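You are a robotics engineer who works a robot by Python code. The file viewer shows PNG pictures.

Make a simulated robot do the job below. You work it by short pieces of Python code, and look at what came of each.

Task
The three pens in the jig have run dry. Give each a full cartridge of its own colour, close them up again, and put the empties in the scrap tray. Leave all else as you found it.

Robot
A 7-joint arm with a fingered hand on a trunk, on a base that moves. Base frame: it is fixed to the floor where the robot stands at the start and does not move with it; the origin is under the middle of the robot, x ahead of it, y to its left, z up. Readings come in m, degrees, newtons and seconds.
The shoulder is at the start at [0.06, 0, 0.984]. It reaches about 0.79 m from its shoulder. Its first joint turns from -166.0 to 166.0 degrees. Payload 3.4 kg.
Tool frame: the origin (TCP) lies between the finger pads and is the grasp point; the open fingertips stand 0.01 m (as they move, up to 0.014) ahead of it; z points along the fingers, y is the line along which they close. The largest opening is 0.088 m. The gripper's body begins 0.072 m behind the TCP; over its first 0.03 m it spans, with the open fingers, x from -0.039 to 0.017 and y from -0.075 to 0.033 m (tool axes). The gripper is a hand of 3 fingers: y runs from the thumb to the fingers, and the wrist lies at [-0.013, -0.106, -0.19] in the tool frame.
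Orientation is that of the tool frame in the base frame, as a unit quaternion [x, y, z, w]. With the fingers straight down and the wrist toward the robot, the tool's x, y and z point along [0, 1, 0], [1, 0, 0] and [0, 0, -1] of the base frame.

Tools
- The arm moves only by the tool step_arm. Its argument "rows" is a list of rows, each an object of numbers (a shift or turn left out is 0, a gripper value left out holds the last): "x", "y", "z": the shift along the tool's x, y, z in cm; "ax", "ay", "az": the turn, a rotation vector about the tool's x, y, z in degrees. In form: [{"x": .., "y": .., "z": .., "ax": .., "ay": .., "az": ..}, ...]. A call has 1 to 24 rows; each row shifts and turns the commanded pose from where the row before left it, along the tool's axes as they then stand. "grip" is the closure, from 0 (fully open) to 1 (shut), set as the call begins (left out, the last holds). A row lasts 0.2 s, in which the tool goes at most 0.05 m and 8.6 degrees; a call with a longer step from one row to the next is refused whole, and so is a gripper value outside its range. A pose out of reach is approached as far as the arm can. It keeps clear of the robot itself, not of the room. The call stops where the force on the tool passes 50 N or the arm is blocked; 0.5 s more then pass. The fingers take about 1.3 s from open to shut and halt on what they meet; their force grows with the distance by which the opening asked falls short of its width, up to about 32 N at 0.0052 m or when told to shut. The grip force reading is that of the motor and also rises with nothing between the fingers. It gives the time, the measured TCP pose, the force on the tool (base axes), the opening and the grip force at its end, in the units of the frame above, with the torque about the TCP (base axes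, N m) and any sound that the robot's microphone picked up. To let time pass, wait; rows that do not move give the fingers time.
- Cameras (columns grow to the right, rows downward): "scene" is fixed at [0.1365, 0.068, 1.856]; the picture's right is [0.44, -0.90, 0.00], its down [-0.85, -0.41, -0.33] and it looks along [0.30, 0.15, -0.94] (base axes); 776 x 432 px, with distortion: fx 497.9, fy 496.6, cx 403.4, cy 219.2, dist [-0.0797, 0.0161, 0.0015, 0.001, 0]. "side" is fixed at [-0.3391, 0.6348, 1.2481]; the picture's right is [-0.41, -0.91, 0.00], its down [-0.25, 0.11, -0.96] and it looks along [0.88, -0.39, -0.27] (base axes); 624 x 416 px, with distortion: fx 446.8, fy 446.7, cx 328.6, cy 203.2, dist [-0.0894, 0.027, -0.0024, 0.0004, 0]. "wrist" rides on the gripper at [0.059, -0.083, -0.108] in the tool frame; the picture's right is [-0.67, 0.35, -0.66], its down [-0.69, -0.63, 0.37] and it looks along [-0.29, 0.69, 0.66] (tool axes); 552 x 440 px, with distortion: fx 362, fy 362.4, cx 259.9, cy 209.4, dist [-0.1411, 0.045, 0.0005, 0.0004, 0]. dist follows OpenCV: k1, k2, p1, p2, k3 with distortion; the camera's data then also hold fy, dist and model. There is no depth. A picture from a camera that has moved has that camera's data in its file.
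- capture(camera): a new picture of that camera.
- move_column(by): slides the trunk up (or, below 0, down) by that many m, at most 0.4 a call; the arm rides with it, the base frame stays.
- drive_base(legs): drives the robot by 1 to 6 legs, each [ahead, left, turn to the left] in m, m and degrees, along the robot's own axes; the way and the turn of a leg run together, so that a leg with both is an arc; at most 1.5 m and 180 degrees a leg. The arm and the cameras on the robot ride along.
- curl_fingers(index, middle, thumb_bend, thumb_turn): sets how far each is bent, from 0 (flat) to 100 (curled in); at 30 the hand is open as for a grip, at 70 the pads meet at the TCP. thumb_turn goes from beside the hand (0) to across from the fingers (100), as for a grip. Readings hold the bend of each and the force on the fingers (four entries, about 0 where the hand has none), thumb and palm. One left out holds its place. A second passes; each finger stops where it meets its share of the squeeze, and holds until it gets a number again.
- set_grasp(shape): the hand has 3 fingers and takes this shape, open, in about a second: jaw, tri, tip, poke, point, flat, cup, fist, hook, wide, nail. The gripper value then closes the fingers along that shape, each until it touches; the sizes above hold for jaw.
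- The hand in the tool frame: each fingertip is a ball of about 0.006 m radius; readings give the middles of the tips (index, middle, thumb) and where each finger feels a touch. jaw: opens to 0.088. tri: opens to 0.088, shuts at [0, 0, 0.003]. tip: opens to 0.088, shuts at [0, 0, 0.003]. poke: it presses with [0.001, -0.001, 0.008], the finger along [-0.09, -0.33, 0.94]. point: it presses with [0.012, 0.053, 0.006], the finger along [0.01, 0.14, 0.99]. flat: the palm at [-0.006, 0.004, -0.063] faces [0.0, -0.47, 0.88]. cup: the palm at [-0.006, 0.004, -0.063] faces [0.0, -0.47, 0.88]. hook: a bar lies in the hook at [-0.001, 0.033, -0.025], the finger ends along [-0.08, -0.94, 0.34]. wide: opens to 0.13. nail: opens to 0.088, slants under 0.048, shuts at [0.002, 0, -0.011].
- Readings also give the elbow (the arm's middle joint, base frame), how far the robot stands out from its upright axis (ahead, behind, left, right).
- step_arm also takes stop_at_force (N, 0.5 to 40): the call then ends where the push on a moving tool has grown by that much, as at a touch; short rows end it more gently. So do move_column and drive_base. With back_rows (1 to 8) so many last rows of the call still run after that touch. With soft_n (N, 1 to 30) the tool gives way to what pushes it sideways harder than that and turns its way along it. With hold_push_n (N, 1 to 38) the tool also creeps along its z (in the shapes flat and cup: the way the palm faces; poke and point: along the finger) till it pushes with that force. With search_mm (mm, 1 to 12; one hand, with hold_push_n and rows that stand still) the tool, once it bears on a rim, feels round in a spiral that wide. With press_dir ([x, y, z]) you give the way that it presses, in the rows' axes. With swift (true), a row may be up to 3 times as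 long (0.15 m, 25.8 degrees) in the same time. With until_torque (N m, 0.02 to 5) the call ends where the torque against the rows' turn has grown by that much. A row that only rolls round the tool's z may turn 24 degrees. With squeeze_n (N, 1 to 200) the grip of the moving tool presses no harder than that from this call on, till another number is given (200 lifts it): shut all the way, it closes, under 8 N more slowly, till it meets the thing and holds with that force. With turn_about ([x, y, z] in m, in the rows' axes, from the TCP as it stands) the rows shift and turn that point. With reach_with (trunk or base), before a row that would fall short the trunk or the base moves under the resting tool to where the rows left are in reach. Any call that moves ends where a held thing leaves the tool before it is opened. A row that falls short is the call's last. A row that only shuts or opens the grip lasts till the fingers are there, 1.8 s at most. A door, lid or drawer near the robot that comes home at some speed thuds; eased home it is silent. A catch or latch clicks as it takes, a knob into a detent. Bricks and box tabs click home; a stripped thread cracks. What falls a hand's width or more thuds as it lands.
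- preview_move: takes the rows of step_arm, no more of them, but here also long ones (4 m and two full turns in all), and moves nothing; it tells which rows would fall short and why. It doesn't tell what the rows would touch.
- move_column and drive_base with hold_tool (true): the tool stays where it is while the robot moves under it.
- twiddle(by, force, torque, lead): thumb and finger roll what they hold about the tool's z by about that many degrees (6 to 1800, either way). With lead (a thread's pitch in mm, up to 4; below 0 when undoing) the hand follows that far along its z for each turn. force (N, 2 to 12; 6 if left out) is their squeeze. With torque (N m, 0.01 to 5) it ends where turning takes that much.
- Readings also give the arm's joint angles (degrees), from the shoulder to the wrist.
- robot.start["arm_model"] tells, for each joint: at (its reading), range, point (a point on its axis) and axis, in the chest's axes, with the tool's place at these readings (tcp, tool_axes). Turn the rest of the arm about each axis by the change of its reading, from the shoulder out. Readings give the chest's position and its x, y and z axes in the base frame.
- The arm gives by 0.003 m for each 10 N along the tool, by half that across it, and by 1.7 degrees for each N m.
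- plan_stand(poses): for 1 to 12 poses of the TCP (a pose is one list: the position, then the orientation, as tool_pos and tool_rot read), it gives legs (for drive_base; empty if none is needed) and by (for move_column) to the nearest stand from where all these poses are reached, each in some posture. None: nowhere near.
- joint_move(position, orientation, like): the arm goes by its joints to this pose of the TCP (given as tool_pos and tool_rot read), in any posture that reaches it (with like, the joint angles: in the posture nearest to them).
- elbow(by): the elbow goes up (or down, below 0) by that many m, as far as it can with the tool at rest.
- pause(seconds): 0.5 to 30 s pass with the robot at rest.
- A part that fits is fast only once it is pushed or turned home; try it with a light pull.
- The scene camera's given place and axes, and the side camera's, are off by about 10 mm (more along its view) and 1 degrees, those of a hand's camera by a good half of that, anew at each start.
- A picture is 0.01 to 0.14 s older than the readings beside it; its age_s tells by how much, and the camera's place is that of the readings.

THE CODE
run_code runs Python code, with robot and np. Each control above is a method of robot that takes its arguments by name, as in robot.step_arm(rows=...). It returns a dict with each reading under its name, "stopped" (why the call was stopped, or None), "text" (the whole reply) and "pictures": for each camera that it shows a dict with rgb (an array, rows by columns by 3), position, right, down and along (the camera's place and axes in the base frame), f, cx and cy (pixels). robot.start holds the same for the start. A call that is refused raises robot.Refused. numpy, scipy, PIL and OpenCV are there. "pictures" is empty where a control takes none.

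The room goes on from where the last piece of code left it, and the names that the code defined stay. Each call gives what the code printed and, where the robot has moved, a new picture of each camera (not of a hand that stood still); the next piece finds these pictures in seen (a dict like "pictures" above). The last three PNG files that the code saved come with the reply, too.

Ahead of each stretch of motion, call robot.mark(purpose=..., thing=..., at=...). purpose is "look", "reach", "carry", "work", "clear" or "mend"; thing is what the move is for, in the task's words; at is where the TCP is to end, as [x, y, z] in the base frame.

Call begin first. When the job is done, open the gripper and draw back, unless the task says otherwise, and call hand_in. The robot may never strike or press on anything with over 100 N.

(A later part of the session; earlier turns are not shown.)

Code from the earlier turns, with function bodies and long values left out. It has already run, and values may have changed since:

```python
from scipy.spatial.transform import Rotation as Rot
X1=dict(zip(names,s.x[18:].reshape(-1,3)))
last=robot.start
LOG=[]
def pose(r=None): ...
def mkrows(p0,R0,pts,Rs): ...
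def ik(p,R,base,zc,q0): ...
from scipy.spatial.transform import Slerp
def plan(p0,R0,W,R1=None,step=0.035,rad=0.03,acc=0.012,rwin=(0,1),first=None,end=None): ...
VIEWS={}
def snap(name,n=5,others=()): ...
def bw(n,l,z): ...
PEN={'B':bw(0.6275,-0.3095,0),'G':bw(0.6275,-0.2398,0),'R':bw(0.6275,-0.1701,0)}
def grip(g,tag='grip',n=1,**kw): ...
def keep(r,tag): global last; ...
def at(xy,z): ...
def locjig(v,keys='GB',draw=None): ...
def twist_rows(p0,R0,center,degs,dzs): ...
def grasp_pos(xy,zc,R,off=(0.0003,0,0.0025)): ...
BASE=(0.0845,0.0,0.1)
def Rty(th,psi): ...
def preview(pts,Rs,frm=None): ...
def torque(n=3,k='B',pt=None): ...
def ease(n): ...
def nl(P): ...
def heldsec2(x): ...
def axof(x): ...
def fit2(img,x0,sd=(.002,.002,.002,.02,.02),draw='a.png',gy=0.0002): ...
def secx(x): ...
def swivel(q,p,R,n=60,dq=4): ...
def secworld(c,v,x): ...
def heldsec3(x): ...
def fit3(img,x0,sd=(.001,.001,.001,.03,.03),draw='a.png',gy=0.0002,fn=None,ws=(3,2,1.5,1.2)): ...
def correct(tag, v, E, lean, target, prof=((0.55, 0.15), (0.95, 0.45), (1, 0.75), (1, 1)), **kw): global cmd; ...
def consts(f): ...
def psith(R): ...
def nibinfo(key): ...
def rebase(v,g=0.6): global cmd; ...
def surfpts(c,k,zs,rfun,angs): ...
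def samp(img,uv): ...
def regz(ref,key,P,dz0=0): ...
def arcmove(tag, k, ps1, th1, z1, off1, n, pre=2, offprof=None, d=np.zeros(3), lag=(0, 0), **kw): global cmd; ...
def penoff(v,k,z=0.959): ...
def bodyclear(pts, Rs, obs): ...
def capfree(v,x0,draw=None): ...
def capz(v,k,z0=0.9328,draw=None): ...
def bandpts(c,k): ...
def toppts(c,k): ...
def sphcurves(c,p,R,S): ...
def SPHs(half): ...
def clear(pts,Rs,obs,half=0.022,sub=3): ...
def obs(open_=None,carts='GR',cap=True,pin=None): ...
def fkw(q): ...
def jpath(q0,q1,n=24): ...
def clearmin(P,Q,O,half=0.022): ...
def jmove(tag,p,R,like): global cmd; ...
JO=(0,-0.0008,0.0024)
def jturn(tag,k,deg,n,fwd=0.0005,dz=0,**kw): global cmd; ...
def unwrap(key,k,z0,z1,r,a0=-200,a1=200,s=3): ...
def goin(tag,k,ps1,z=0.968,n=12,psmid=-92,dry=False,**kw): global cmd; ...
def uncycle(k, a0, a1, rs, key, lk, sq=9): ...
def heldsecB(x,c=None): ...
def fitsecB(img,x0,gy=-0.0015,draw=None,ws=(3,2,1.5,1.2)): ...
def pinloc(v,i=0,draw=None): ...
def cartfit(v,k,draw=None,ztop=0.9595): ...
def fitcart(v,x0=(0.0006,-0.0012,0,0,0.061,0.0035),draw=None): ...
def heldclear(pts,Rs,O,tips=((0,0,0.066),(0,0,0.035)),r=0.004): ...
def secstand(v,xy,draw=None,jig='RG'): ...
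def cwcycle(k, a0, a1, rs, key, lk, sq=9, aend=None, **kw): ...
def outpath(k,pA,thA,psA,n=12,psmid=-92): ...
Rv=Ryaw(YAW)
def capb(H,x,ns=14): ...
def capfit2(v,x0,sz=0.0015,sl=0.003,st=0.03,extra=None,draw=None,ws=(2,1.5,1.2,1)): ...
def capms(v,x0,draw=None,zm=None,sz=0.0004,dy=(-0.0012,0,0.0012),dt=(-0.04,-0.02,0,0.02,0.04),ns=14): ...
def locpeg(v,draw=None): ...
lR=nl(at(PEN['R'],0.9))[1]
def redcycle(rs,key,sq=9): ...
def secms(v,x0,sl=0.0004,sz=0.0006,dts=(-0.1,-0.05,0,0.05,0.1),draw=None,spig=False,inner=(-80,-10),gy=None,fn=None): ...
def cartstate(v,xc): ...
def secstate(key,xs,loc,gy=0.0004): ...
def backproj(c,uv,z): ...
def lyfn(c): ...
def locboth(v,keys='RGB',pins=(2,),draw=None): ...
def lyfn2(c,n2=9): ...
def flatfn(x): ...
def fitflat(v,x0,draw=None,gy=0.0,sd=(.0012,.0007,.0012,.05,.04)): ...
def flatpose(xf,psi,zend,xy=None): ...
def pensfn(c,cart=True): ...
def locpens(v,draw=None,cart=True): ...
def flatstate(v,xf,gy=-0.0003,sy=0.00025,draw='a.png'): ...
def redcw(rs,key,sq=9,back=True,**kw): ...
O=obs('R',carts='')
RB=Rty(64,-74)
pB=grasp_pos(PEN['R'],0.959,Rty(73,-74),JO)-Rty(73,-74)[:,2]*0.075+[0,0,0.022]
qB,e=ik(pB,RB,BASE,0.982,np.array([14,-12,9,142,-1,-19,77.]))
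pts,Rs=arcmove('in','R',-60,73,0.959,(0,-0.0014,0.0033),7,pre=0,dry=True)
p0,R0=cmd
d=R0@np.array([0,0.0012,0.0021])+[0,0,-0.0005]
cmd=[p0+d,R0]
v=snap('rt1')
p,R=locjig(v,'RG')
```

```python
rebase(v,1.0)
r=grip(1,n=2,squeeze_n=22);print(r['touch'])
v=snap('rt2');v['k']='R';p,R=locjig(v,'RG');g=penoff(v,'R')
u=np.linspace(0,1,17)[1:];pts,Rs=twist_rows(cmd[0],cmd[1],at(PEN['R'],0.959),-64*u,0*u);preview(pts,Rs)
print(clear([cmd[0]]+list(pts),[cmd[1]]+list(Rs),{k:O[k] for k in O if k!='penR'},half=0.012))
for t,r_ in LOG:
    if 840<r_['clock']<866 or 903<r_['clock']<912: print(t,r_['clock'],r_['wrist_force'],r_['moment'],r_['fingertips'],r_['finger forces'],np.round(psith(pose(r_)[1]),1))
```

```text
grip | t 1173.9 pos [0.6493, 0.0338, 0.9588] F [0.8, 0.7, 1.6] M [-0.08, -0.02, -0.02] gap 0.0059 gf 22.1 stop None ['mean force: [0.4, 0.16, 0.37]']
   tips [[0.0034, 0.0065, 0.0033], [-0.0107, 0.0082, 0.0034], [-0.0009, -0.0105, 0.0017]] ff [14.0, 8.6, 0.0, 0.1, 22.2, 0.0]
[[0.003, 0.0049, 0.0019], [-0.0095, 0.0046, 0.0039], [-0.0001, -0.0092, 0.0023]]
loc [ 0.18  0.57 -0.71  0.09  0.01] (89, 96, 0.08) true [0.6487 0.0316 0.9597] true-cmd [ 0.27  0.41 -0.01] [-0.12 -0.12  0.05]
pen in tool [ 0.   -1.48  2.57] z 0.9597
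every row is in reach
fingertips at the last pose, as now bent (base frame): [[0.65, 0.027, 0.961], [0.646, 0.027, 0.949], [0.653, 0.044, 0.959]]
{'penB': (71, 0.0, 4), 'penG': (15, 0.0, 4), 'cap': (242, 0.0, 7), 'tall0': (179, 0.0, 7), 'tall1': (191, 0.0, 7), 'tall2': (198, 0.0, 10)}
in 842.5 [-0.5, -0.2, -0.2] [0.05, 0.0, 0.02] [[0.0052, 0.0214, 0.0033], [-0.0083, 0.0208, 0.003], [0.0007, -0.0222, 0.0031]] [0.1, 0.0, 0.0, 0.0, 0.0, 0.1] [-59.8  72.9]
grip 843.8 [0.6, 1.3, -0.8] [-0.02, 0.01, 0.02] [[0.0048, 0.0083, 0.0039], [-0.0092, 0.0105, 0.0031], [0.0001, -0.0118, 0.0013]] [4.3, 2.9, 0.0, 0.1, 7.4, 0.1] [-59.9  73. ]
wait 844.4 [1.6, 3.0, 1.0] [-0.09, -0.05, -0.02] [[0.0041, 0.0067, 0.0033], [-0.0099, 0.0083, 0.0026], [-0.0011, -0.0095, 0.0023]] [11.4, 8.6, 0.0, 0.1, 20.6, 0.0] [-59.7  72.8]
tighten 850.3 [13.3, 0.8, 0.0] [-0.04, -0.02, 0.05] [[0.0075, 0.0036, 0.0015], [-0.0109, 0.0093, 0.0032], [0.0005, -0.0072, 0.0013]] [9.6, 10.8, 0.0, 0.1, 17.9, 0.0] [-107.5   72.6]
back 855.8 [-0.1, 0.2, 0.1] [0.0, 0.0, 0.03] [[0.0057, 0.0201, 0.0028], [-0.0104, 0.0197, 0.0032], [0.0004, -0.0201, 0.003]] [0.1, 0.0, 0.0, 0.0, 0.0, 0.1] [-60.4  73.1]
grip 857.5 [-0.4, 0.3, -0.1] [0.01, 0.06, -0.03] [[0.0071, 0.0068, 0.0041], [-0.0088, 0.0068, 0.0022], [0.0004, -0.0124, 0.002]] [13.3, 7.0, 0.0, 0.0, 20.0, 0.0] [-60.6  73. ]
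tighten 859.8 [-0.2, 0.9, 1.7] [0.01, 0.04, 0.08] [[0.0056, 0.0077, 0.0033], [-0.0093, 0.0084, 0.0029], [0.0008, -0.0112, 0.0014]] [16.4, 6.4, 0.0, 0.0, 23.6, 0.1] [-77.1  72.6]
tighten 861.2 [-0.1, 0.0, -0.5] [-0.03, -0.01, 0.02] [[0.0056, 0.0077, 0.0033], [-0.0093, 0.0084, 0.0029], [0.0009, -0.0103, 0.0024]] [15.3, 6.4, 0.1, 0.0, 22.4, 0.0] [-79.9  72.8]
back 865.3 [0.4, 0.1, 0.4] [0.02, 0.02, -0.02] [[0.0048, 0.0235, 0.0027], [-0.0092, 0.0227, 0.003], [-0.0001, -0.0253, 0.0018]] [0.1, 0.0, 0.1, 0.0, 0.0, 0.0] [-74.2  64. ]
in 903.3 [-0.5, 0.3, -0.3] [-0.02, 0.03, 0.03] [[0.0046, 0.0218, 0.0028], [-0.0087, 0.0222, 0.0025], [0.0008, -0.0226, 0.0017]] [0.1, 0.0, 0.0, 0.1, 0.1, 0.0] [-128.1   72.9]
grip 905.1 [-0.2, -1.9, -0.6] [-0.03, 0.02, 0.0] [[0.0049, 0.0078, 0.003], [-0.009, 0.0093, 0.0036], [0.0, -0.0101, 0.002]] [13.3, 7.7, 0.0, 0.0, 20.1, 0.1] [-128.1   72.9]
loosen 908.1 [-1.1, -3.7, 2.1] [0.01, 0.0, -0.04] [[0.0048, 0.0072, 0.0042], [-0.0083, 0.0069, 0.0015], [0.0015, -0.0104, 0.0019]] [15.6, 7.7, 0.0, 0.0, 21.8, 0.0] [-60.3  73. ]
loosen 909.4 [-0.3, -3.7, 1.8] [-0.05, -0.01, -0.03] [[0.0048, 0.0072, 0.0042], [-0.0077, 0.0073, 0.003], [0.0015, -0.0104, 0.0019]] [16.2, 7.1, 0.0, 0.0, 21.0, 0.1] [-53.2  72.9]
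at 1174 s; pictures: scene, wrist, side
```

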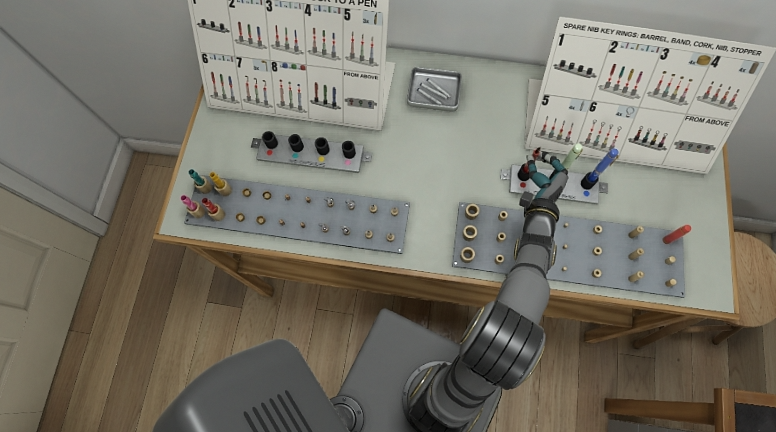

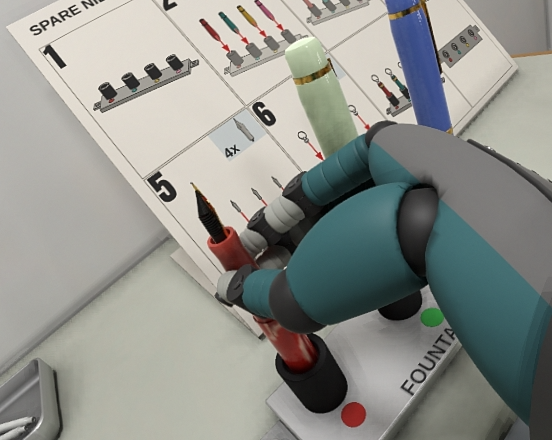

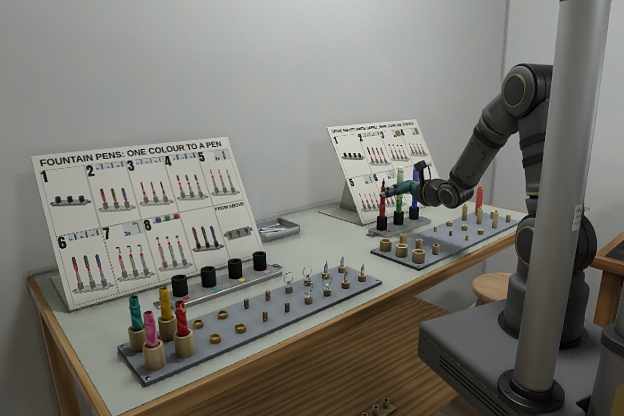

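```python
robot.mark(purpose='work',thing='red pen section (tighten)',at=[float(x) for x in cmd[0]])
r=jturn('tighten','R',-48,13,fwd=0,until_torque=0.1,stop_at_force=7)
v=snap('rt3');v['k']='R';p,R=locjig(v,'RG');g=penoff(v,'R')
torque(1,'R')
```

```text
tighten | t 1178.9 pos [0.6462, 0.0341, 0.9588] F [-1.9, 1.7, 1.1] M [0.01, 0.0, 0.07] gap 0.0056 gf 22.0 stop stopped in row 13: the torque grew by the amount asked; the commanded pose is now the measured one []
   [[0.0034, 0.0065, 0.0033], [-0.0107, 0.0082, 0.0034], [-0.0018, -0.0102, 0.0026]] [[0.0033, 0.0045, 0.0026], [-0.0104, 0.0047, 0.0045], [-0.0024, -0.0073, 0.003]] [13.2, 6.3, 0.0, 0.0, 23.0, 0.0] [-13.4, 17.3, 8.6, 124.0, 68.9, -59.3, 41.3] [-103.    72.7]
loc [-1.9   2.38 -0.39  0.05 -0.02] (48, 96, 0.06) true [0.6462 0.0322 0.9594] true-cmd [-0.03 -1.85  0.61] [-0.1   0.01  0.02]
pen in tool [ 0.   -1.86  3.41] z 0.9594
F [-1.55  2.4   0.9 ] M [0.    0.01  0.085] sd [0.01  0.01  0.015] about axis [-0.     0.013  0.077] t 1179.4 [[0.0034, 0.0065, 0.0033], [-0.0107, 0.0082, 0.0034], [-0.0018, -0.0102, 0.0026]] [13.1, 6.2, 0.0, 0.0, 23.0, 0.0]
at 1179 s; pictures: scene, wrist, side
```

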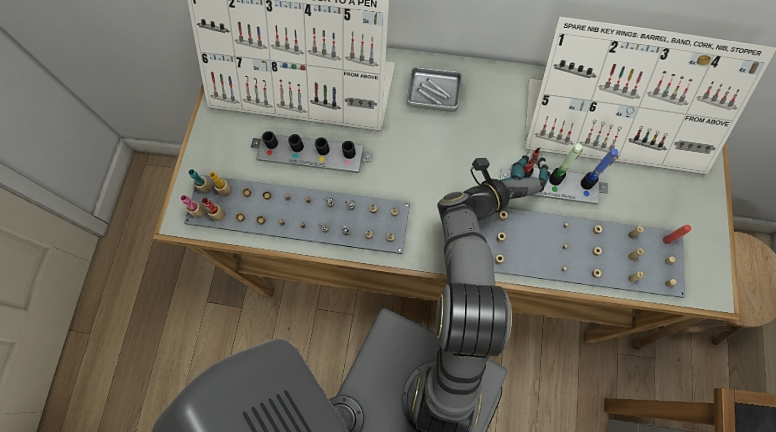

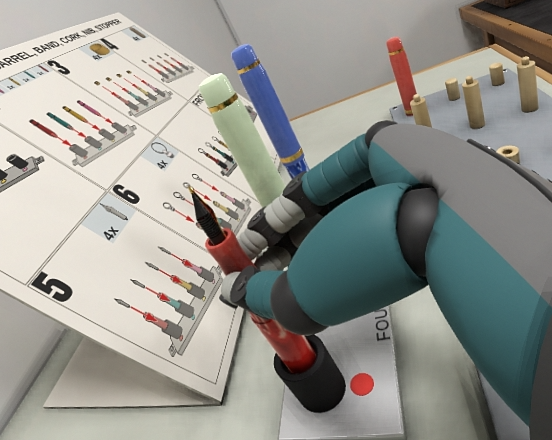

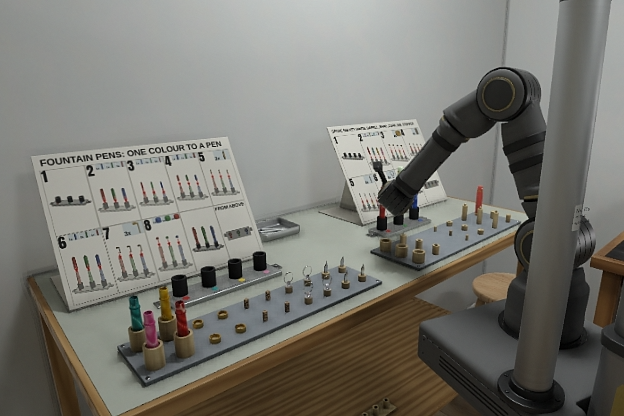

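```python
from PIL import Image
def cr(im,b,s=5): return np.array(Image.fromarray(np.clip(im,0,255).astype(np.uint8)).crop(b).resize(((b[2]-b[0])*s,(b[3]-b[1])*s),Image.LANCZOS))
b=(170,170,350,400)
Image.fromarray(np.hstack([cr(VIEWS[k]['img'],b,5) for k in('rt2','rt3')])).save('/tmp/cmp.png')
print(LOG[-1][1]['text'][:200])
```

```text
clock: 1178.9
tool_pos: [0.6462, 0.0341, 0.9588]
tool_rot: [0.804, 0.036, 0.592, -0.028]
wrist_force: [-1.9, 1.7, 1.1]
moment: [0.01, 0.0, 0.07]
finger_gap: 0.0056
grasp_force: 22.0
shape: jaw
bend: [
at 1179 s; pictures: cmp.png
```

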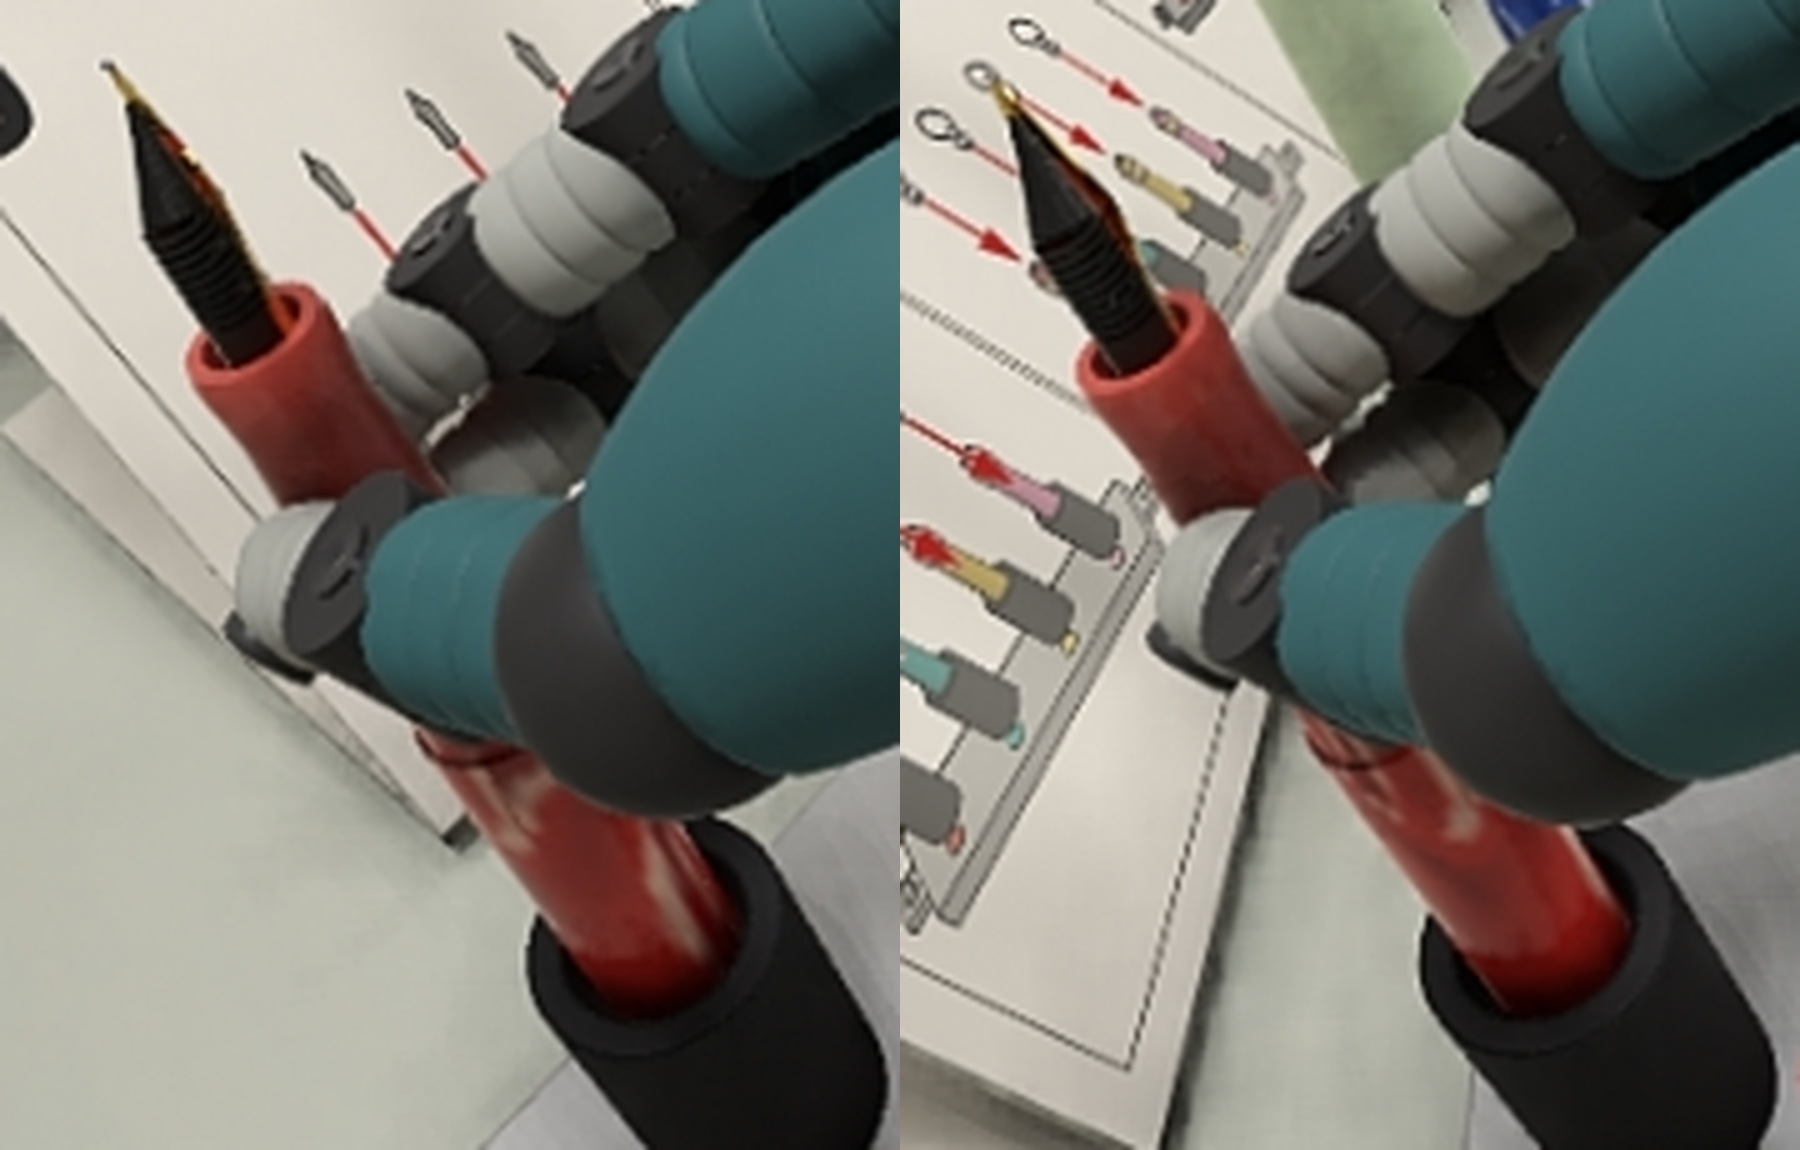

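```python
ks=[(k,v['r']['clock']) for k,v in VIEWS.items() if 'r' in v and (895<v['r']['clock']<912 or 855<v['r']['clock']<866)];print(ks)
b=(235,290,325,380)
sel=[k for k,t in ks if 902<t<906][:2]+['rt3']
Image.fromarray(np.hstack([cr(VIEWS[k]['img'],b,7) for k in sel])).save('/tmp/cmp.png');print(sel)
```

```text
[('t3', 855.8), ('t4', 857.5), ('t5', 859.8), ('t6', 861.2), ('t7', 865.3), ('r5', 897.2), ('r6', 900.5), ('r7', 903.3), ('r8', 905.1), ('r9', 908.1), ('r10', 909.4)]
['r7', 'r8', 'rt3']
at 1179 s; pictures: cmp.png
```

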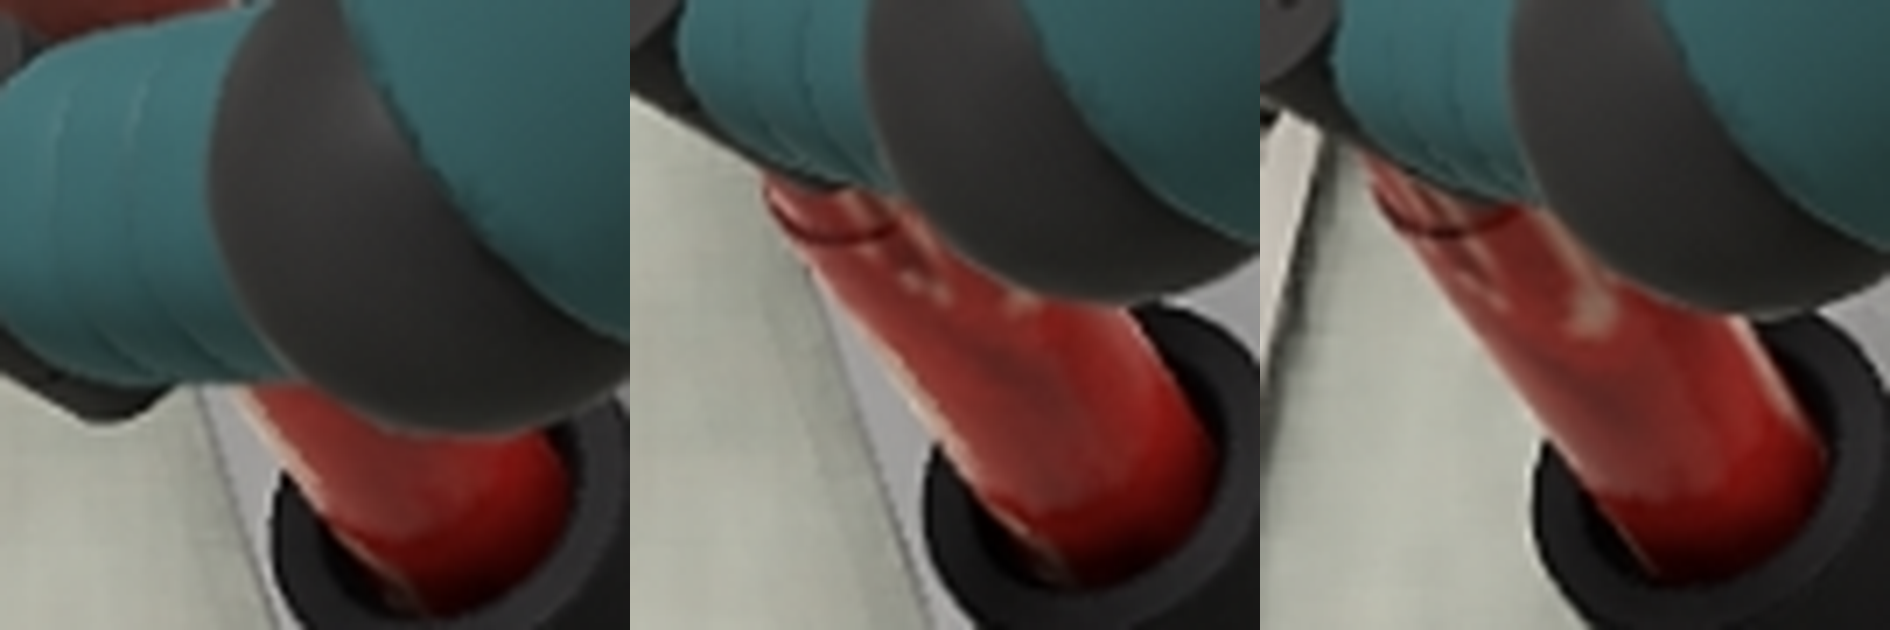

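```python
b=(175,170,255,270)
Image.fromarray(np.hstack([cr(VIEWS[k]['img'],b,6) for k in ('r8','r9','rt2','rt3')])).save('/tmp/cmp.png')
for k in ('r5','r6','r7','r8','r9','r10','rt2','rt3'): print(k,np.round(psith(pose(VIEWS[k]['r'])[1]),1))
```

```text
r5 [-0.2 -0.2]
r6 [-103.8   60.1]
r7 [-128.1   72.9]
r8 [-128.1   72.9]
r9 [-60.3  73. ]
r10 [-53.2  72.9]
rt2 [-60.1  72.8]
rt3 [-103.    72.7]
at 1179 s; pictures: cmp.png
```

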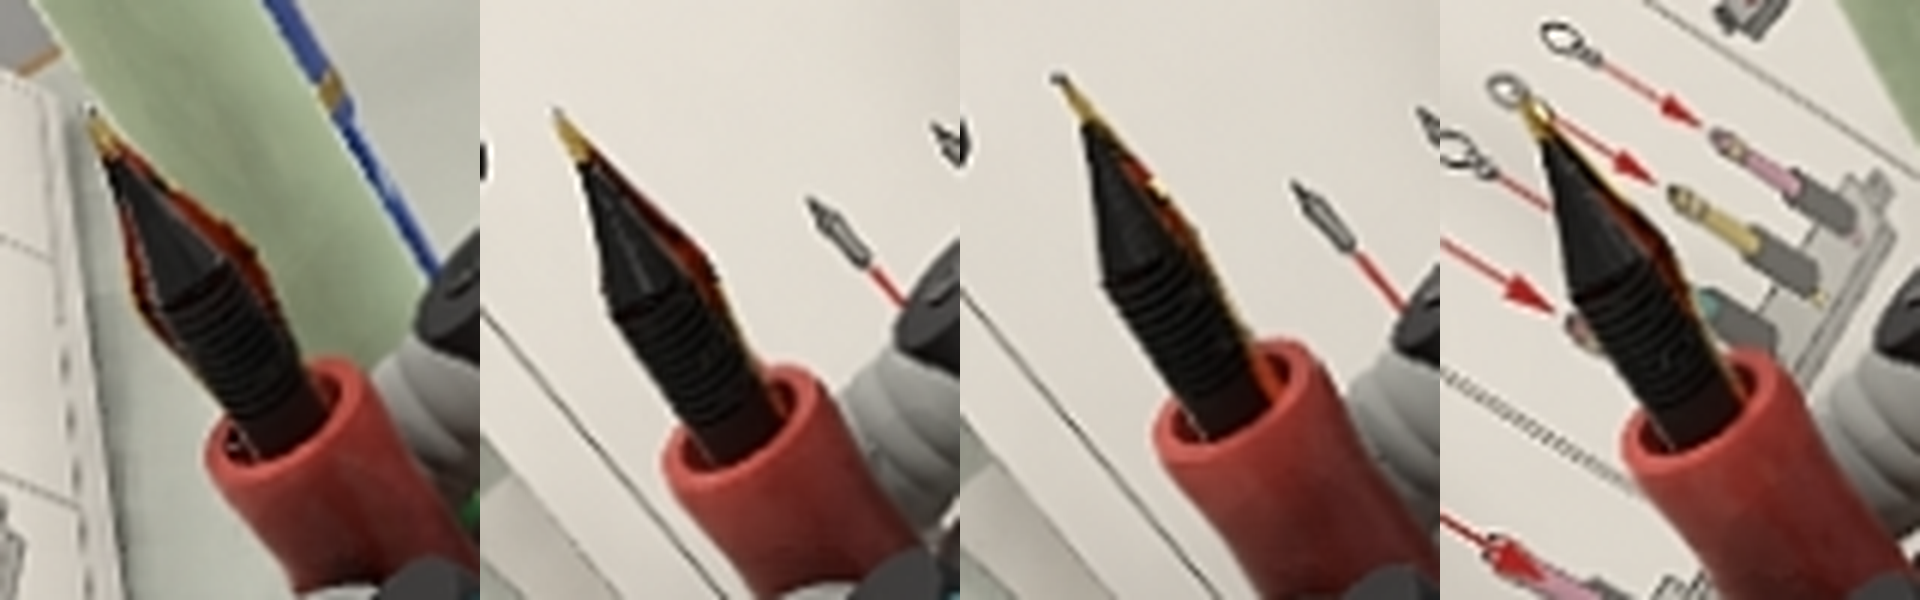

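```python
pC,RC=VIEWS['r6']['cmd'];print(pC,psith(RC),VIEWS['r6']['r']['joint angles'])
p0,R0=cmd
u=ease(7)
ptsb=[p0]+[p0+(pC-p0)*np.array([f,f,f**1.5]) for f in u];Rsb=[R0]+list(Slerp([0,1],Rot.from_matrix([R0,RC]))(np.array(u)**1.5).as_matrix())
print(clear(ptsb,Rsb,O,half=0.022));preview(ptsb,Rsb)
qC,e=ik(pC,RC,BASE,0.982,np.array(VIEWS['r6']['r']['joint angles']));print(qC.round(),e)
pcap=at(X1['peg0'],0.98)-Rv@np.array([-0.002,-0.0006,0])
qcap,e=ik(pcap,Rv,BASE,0.982,np.array([37,49,-7,48,40,66,-70.]));print(qcap.round(),e,pcap)
P,Q,El=jpath(qC,qcap);print(clear(P,Q,O,half=0.03));print(np.round(P[::3],3))
for t,r_ in LOG:
    if 864<r_['clock']<902: print(t,r_['clock'],r_['tool_pos'],r_['joint angles'],r_['finger_gap'],r_['wrist_force'],r_['stopped'])
```

```text
[0.5644 0.0302 1.023 ] (np.float64(-104.0), np.float64(59.99999999993072)) [-8.5, -9.8, 17.0, 132.1, 100.0, -53.2, 4.8]
{'penB': (102, 0.0, 0), 'penG': (32, 0.0, 0), 'penR': (8, 0.3, 0), 'cap': (283, 0.0, 4), 'tall0': (218, 0.0, 4), 'tall1': (231, 1.0, 4), 'tall2': (250, 2.0, 4)}
every row is in reach
fingertips at the last pose, as now bent (base frame): [[0.57, 0.023, 1.025], [0.563, 0.022, 1.013], [0.565, 0.04, 1.021]]
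[ -9. -10.  17. 132. 100. -54.   5.] 2.904140126087449e-05
[ 37.  51.  -8.  37.  39.  75. -64.] 0.002191303335972112 [ 0.6493 -0.2964  0.98  ]
{'penB': (46, 16.7, 2), 'penG': (35, 3.7, 1), 'penR': (32, 2.7, 1), 'cap': (29, 23.7, 2), 'tall0': (90, 23.0, 2), 'tall1': (93, 24.0, 2), 'tall2': (110, 24.0, 2)}
[[ 0.564  0.03   1.023]
 [ 0.639  0.04   1.047]
 [ 0.701  0.029  1.072]
 [ 0.746 -0.     1.089]
 [ 0.77  -0.045  1.091]
 [ 0.773 -0.101  1.078]
 [ 0.754 -0.164  1.05 ]
 [ 0.713 -0.232  1.015]
 [ 0.649 -0.296  0.98 ]]
back 865.3 [0.6099, -0.0724, 1.0024] [-33.0, -7.2, -49.2, 134.4, -22.2, -19.6, 86.2] 0.0358 [0.4, 0.1, 0.4] None
toCap 868.2 [0.6508, -0.2966, 0.981] [37.4, 51.2, -7.1, 36.1, 38.0, 74.8, -63.3] 0.0358 [0.0, -0.2, -0.1] None
down 870.2 [0.6503, -0.2977, 0.9116] [37.6, 50.1, -5.1, 50.7, 39.4, 63.5, -71.4] 0.0366 [0.9, -0.3, 1.0] None
grip 872.2 [0.6503, -0.2977, 0.9116] [37.6, 50.1, -5.1, 50.7, 39.4, 63.5, -71.4] 0.0118 [0.5, 0.3, 1.2] None
toPen 875.4 [0.6717, -0.0286, 1.0634] [7.4, 21.0, -3.0, 68.4, 19.9, 58.1, -33.7] 0.0122 [1.1, -0.2, 0.5] None
overNib 877.2 [0.6726, -0.0274, 1.0316] [6.8, 20.7, -2.8, 74.0, 19.4, 53.1, -34.7] 0.0109 [0.0, -0.6, -0.8] None
home 880.1 [0.6698, -0.0266, 0.9827] [5.5, 21.6, -4.8, 82.2, 24.5, 45.5, -40.0] 0.0123 [1.3, -0.9, 9.3] None
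toCapR 884.2 [0.6501, 0.039, 0.982] [-2.0, 15.4, -3.8, 91.0, 19.8, 40.1, -31.1] 0.043 [-0.2, -0.6, -0.6] None
grip 886.3 [0.6501, 0.0393, 0.9817] [-2.0, 15.4, -3.8, 91.0, 19.9, 40.1, -31.1] 0.0108 [-0.5, 1.6, 0.5] None
pull 887.6 [0.6497, 0.0388, 0.9953] [-2.3, 14.7, -4.0, 89.3, 19.0, 42.3, -30.0] 0.0099 [-0.1, -0.1, -0.6] None
toPeg 891.5 [0.6483, -0.2949, 0.9392] [35.5, 47.8, -9.0, 49.8, 41.3, 66.2, -70.3] 0.0117 [0.0, -0.2, -0.5] None
align 892.5 [0.6492, -0.2957, 0.9314] [35.2, 47.0, -8.8, 52.6, 41.3, 63.3, -72.2] 0.0118 [-0.8, 0.2, -0.1] None
onPeg 894.3 [0.6487, -0.2956, 0.9084] [35.3, 46.8, -8.0, 57.0, 42.1, 59.3, -75.2] 0.0118 [0.5, 0.3, 0.2] None
up 897.2 [0.6493, -0.2942, 0.9846] [36.7, 51.1, -9.2, 35.6, 39.5, 75.5, -63.3] 0.0356 [0.8, 0.0, 0.7] None
wristUp 900.5 [0.5641, 0.0306, 1.0233] [-8.5, -9.8, 17.0, 132.1, 100.0, -53.2, 4.8] 0.0356 [-0.4, 0.0, 0.1] None
at 1179 s; pictures: scene, wrist, side
```

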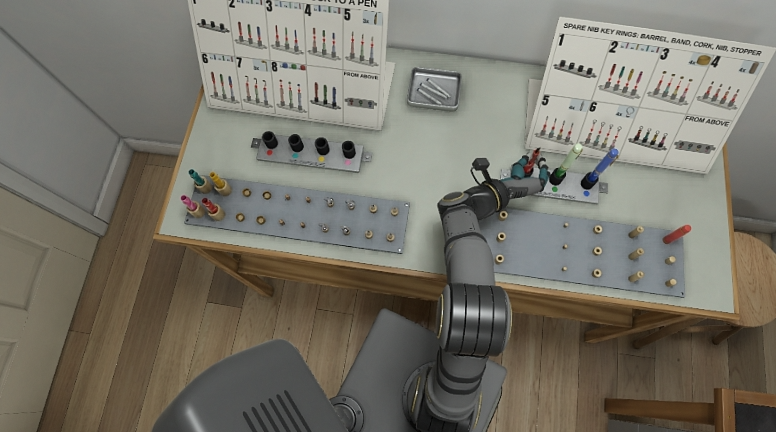

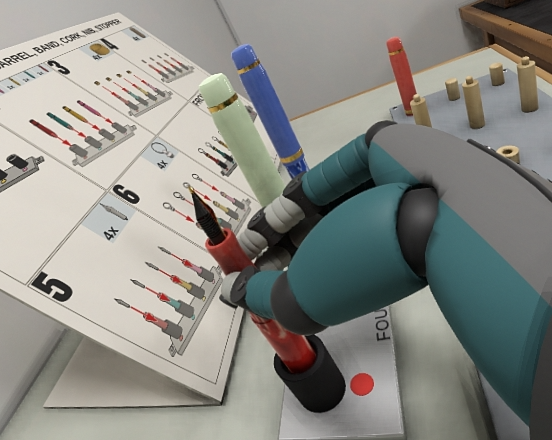

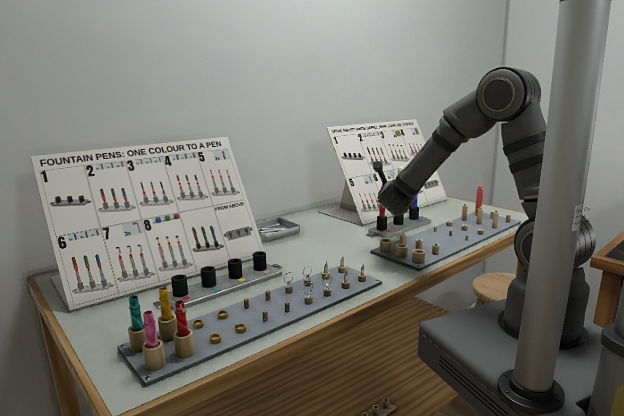

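```python
res=[]
qnow=np.array(last['joint angles'])
for ps in (-104,-90,-76):
  for th in (45,52,60):
    for n_,dl,z_ in ((0.545,0.02,1.02),(0.535,0.0,1.02),(0.53,-0.03,1.02),(0.545,0.0,1.035)):
        Rc=Rty(th,ps);pc=bw(n_,lR+dl,z_)
        q=qnow.copy();ok=True
        pb=[p0]+[p0+(pc-p0)*np.array([f,f,f**1.5]) for f in u];Rb=[R0]+list(Slerp([0,1],Rot.from_matrix([R0,Rc]))(np.array(u)**1.5).as_matrix())
        for a,b_ in zip(pb[1:],Rb[1:]): q,e=ik(a,b_,BASE,0.982,q)
        P,Q,El=jpath(q,qcap);L=np.linalg.norm(np.diff(P,axis=0),axis=1).sum()
        c=clearmin(P[:-3],Q[:-3],O,half=0.03)
        res.append((round(L+np.linalg.norm(pc-p0),3),round(c*1000),ps,th,n_,dl,z_,q.round(),round(max(nl(x)[0] for x in P),3)))
for x in sorted(res,key=lambda x:x[0])[:30]: print(x)
```

```text
(np.float64(0.453), 16, -76, 60, 0.53, -0.03, 1.02, array([ -7., -22., -12., 143.,  36., -10.,  33.]), np.float64(0.596))
(np.float64(0.504), 17, -76, 60, 0.535, 0.0, 1.02, array([ -3., -23.,  -2., 144.,  53., -12.,  22.]), np.float64(0.621))
(np.float64(0.52), 25, -76, 60, 0.545, 0.0, 1.035, array([  0., -22.,   2., 140.,  64., -10.,  12.]), np.float64(0.631))
(np.float64(0.539), 12, -76, 60, 0.545, 0.02, 1.02, array([ -5., -21.,   2., 143.,  63., -16.,  15.]), np.float64(0.642))
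(np.float64(0.55), 24, -90, 60, 0.53, -0.03, 1.02, array([ -6., -20.,  -0., 142.,  79., -27.,   6.]), np.float64(0.653))
(np.float64(0.557), 46, -76, 52, 0.53, -0.03, 1.02, array([-11., -21., -13., 138., 101., -11., -36.]), np.float64(0.644))
(np.float64(0.588), 40, -76, 52, 0.535, 0.0, 1.02, array([-12., -22.,  -8., 139., 100., -16., -31.]), np.float64(0.657))
(np.float64(0.595), 38, -90, 52, 0.53, -0.03, 1.02, array([-10., -19.,  -3., 136., 101., -29., -21.]), np.float64(0.669))
(np.float64(0.595), 25, -90, 60, 0.535, 0.0, 1.02, array([-10., -20.,   3., 141.,  85., -32.,   4.]), np.float64(0.672))
(np.float64(0.603), 35, -90, 60, 0.545, 0.0, 1.035, array([-11., -19.,   2., 138.,  89., -32.,  -2.]), np.float64(0.678))
(np.float64(0.605), 49, -76, 52, 0.545, 0.0, 1.035, array([-17., -21., -11., 135., 107., -18., -38.]), np.float64(0.667))
(np.float64(0.606), 36, -76, 52, 0.545, 0.02, 1.02, array([-14., -21.,  -5., 138., 100., -19., -27.]), np.float64(0.67))
(np.float64(0.612), 21, -104, 60, 0.53, -0.03, 1.02, array([-11., -14.,   4., 136.,  93., -46.,   4.]), np.float64(0.69))
(np.float64(0.615), 54, -76, 45, 0.53, -0.03, 1.02, array([-23., -21., -22., 133., 118., -21., -58.]), np.float64(0.665))
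(np.float64(0.619), 25, -90, 60, 0.545, 0.02, 1.02, array([-13., -17.,   5., 140.,  88., -36.,   4.]), np.float64(0.687))
(np.float64(0.627), 46, -90, 45, 0.53, -0.03, 1.02, array([-14., -17.,  -6., 131., 114., -34., -38.]), np.float64(0.68))
(np.float64(0.63), 35, -90, 52, 0.535, 0.0, 1.02, array([-13., -19.,   0., 136., 103., -34., -19.]), np.float64(0.685))
(np.float64(0.635), 30, -104, 52, 0.53, -0.03, 1.02, array([-12., -13.,   3., 131., 106., -47., -13.]), np.float64(0.696))
(np.float64(0.635), 46, -76, 45, 0.535, 0.0, 1.02, array([-21., -21., -14., 134., 117., -24., -51.]), np.float64(0.675))
(np.float64(0.637), 45, -90, 52, 0.545, 0.0, 1.035, array([-14., -18.,  -0., 132., 107., -35., -23.]), np.float64(0.69))
(np.float64(0.646), 46, -76, 45, 0.545, 0.02, 1.02, array([-20., -19.,  -9., 133., 117., -26., -47.]), np.float64(0.686))
(np.float64(0.646), 52, -76, 45, 0.545, 0.0, 1.035, array([-23., -20., -15., 130., 121., -26., -56.]), np.float64(0.682))
(np.float64(0.649), 21, -104, 60, 0.535, 0.0, 1.02, array([-14., -12.,   8., 135.,  97., -51.,   5.]), np.float64(0.706))
(np.float64(0.649), 41, -90, 52, 0.545, 0.02, 1.02, array([-15., -17.,   3., 134., 104., -38., -17.]), np.float64(0.697))
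(np.float64(0.652), 32, -104, 60, 0.545, 0.0, 1.035, array([-14., -12.,   8., 131.,  99., -51.,   1.]), np.float64(0.71))
(np.float64(0.654), 37, -104, 45, 0.53, -0.03, 1.02, array([-12., -11.,   2., 126., 116., -50., -26.]), np.float64(0.701))
(np.float64(0.656), 40, -90, 45, 0.535, 0.0, 1.02, array([-16., -17.,  -2., 131., 115., -39., -35.]), np.float64(0.694))
(np.float64(0.662), 47, -90, 45, 0.545, 0.0, 1.035, array([-16., -16.,  -2., 127., 118., -40., -38.]), np.float64(0.699))
(np.float64(0.668), 27, -104, 52, 0.535, 0.0, 1.02, array([-14., -12.,   7., 130., 108., -52., -11.]), np.float64(0.711))
(np.float64(0.668), 32, -104, 60, 0.545, 0.02, 1.02, array([-16., -10.,  10., 133.,  99., -54.,   6.]), np.float64(0.719))
at 1179 s; pictures: none, as the robot has not moved
```

```python
rebase(VIEWS['rt3'],0.5);p0,R0=cmd
RC=Rty(52,-82);pC=bw(0.53,lR-0.03,1.02)
pts,Rs=plan(p0,R0,[p0-R0[:,2]*0.045,pC],RC,step=0.03,rad=0.04,acc=0.008,rwin=(0.12,1),first=0.004,end=0.006)
pts=[p0]+list(pts);Rs=[R0]+list(Rs)
c=clear(pts,Rs,O,half=0.022);print(len(pts),c)
pv=robot.preview_move(rows=mkrows(p0,R0,pts,Rs));print(pv['text'])
assert c['penR'][0]>=6 and c['penG'][0]>=20 and 'every row is in reach' in pv['text']
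robot.mark(purpose='clear',thing='red pen section',at=[float(x) for x in pC])
r=keep(robot.step_arm(rows=mkrows(p0,R0,pts,Rs),grip=0.6),'back');cmd=[pts[-1],Rs[-1]];print(r['joint angles'])
P,Q,El=jpath(np.array(r['joint angles']),qcap);print(clear(P,Q,O,half=0.03));print(np.round(P[::3],3))
v=snap('rt4')
```

```text
9 {'penB': (101, 0.0, 0), 'penG': (31, 0.0, 0), 'penR': (7, 0.0, 2), 'cap': (250, 8.0, 3), 'tall0': (200, 8.0, 1), 'tall1': (205, 8.0, 3), 'tall2': (216, 8.0, 4)}
every row is in reach
fingertips at the last pose, as now bent (base frame): [[0.573, -0.028, 1.02], [0.567, -0.033, 1.01], [0.562, -0.015, 1.017]]
back | t 1183.3 pos [0.5673, -0.0239, 1.0195] F [-0.6, 0.3, 0.2] M [0.01, -0.01, 0.03] gap 0.0361 gf 0.0 stop None []
[-3.7, -19.9, -3.0, 138.0, 97.0, -16.9, -23.8]
{'penB': (40, 14.3, 2), 'penG': (36, 3.0, 1), 'penR': (63, 3.0, 2), 'cap': (30, 24.0, 2), 'tall0': (91, 22.7, 2), 'tall1': (93, 24.0, 2), 'tall2': (110, 24.0, 2)}
[[ 0.567 -0.025  1.016]
 [ 0.622 -0.03   1.055]
 [ 0.666 -0.045  1.081]
 [ 0.698 -0.068  1.092]
 [ 0.717 -0.101  1.089]
 [ 0.723 -0.143  1.073]
 [ 0.714 -0.191  1.047]
 [ 0.689 -0.244  1.014]
 [ 0.649 -0.296  0.98 ]]
at 1183 s; pictures: scene, wrist, side
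```

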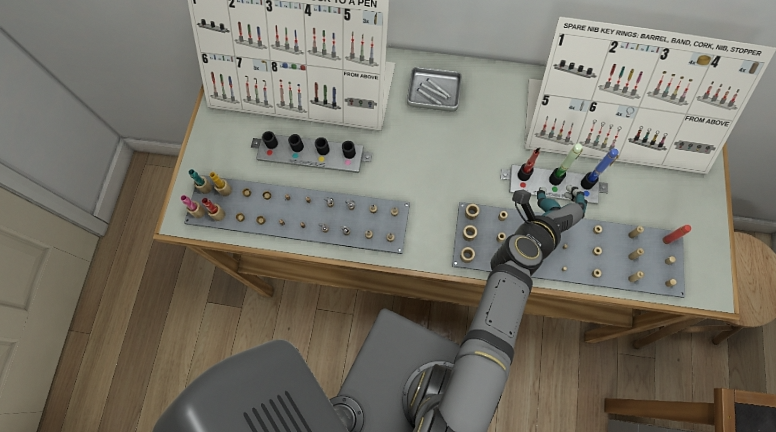

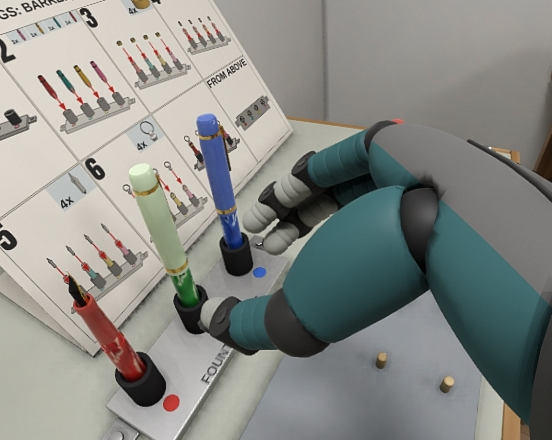

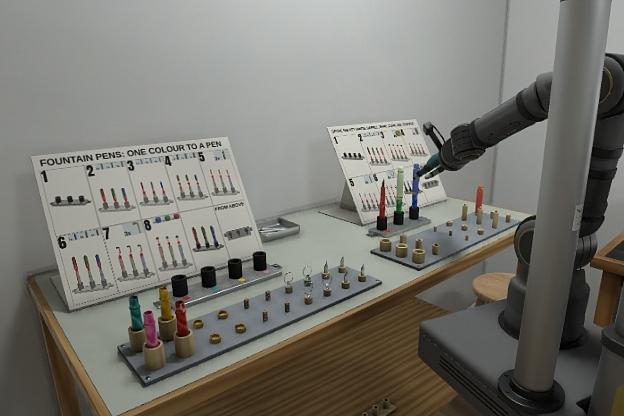

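```python
robot.mark(purpose='reach',thing='red pen cap',at=[float(x) for x in at(X1['peg0'],0.9112)])
r=jmove('toCap',pcap,Rv,qcap)
v=snap('rc0')
for k,w in VIEWS.items():
    if 'r' in w and 866<w['r']['clock']<898: print(k,w['r']['clock'],w['r']['tool_pos'],'true' in w)
```

```text
toCap | t 1186.3 pos [0.6491, -0.2978, 0.9793] F [0.0, 0.2, -0.6] M [0.03, 0.0, 0.0] gap 0.0361 gf 0.1 stop None []
   q [35.8, 51.2, -11.8, 36.7, 42.0, 75.2, -64.5] err [-0.2 -1.4 -0.7] [-0.03  0.16  0.03]
t8 868.2 [0.6508, -0.2966, 0.981] False
t9 870.2 [0.6503, -0.2977, 0.9116] False
t10 872.2 [0.6503, -0.2977, 0.9116] False
t11 875.4 [0.6717, -0.0286, 1.0634] True
t12 877.2 [0.6726, -0.0274, 1.0316] True
t13 880.1 [0.6698, -0.0266, 0.9827] True
r0 884.2 [0.6501, 0.039, 0.982] True
r1 887.6 [0.6497, 0.0388, 0.9953] True
r2 891.5 [0.6483, -0.2949, 0.9392] True
r3 892.5 [0.6492, -0.2957, 0.9314] True
r4 894.3 [0.6487, -0.2956, 0.9084] False
r5 897.2 [0.6493, -0.2942, 0.9846] False
at 1186 s; pictures: scene, wrist, side
```

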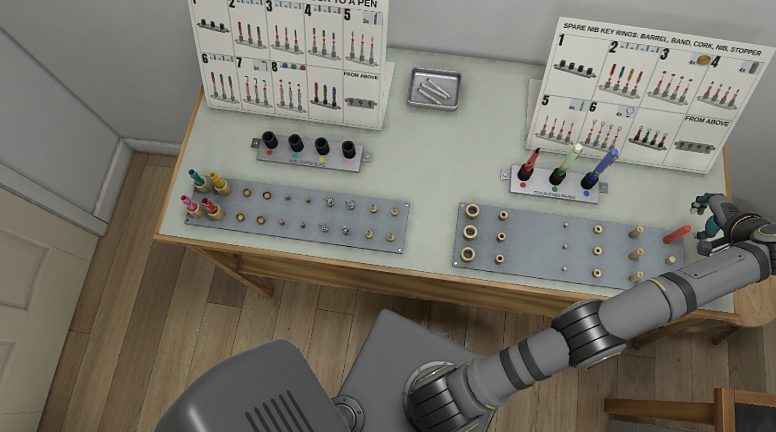

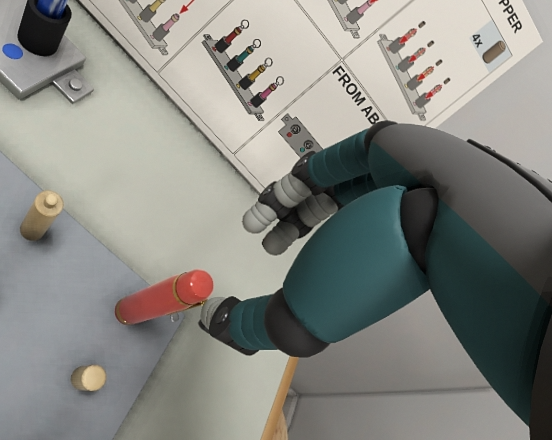

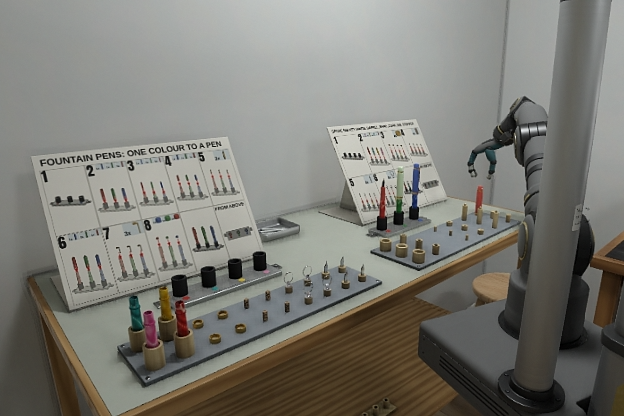

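```python
x=capms(v,[-0.002,-0.001,0.1205,0,0,0],zm=0.1205,draw='/tmp/cap.png',sz=0.001)
print(x)
xg=capms(VIEWS['t8'],[-0.002,-0.001,0.1218,0,0,0],zm=0.1218,sz=0.001);print(xg)
xg2=capms(VIEWS['t9'],[-0.002,-0.001,0.0523,0,0,0],zm=0.0523);print(xg2)
xg3=capms(VIEWS['t10'],[-0.002,-0.001,0.0523,0,0,0],zm=0.0523);print(xg3)
print(VIEWS['t9']['cmd'][0],VIEWS['t8']['cmd'][0])
```

```text
mouth [  0.03  -1.15 120.59] +- [0.18 0.26 0.8 ] tilt [-1.1  -0.12] at grip [-2.22 -1.4 ] [-0.22] (77, 77, 0.23)
[ 0.     -0.0012  0.1206 -0.0192 -0.0021 -0.0002]
mouth [ -2.54  -0.92 121.72] +- [0.18 0.26 0.8 ] tilt [-0.25 -0.08] at grip [-3.06 -1.08] [0.16] (77, 77, 0.13)
[-0.0025 -0.0009  0.1217 -0.0043 -0.0013  0.0002]
mouth [-1.67 -0.88 52.17] +- [0.12 0.17 0.38] tilt [-0.06 -0.52] at grip [-1.71 -1.32] [0.07] (77, 77, 0.14)
[-0.0017 -0.0009  0.0522 -0.001  -0.009   0.0001]
mouth [-1.32 -1.48 52.15] +- [0.11 0.17 0.38] tilt [-1.91  0.12] at grip [-2.96 -1.38] [0.09] (77, 77, 0.16)
[-0.0013 -0.0015  0.0521 -0.0333  0.002   0.0001]
[ 0.6494 -0.2966  0.9112] [ 0.6493 -0.2964  0.98  ]
at 1186 s; pictures: cap.png
```

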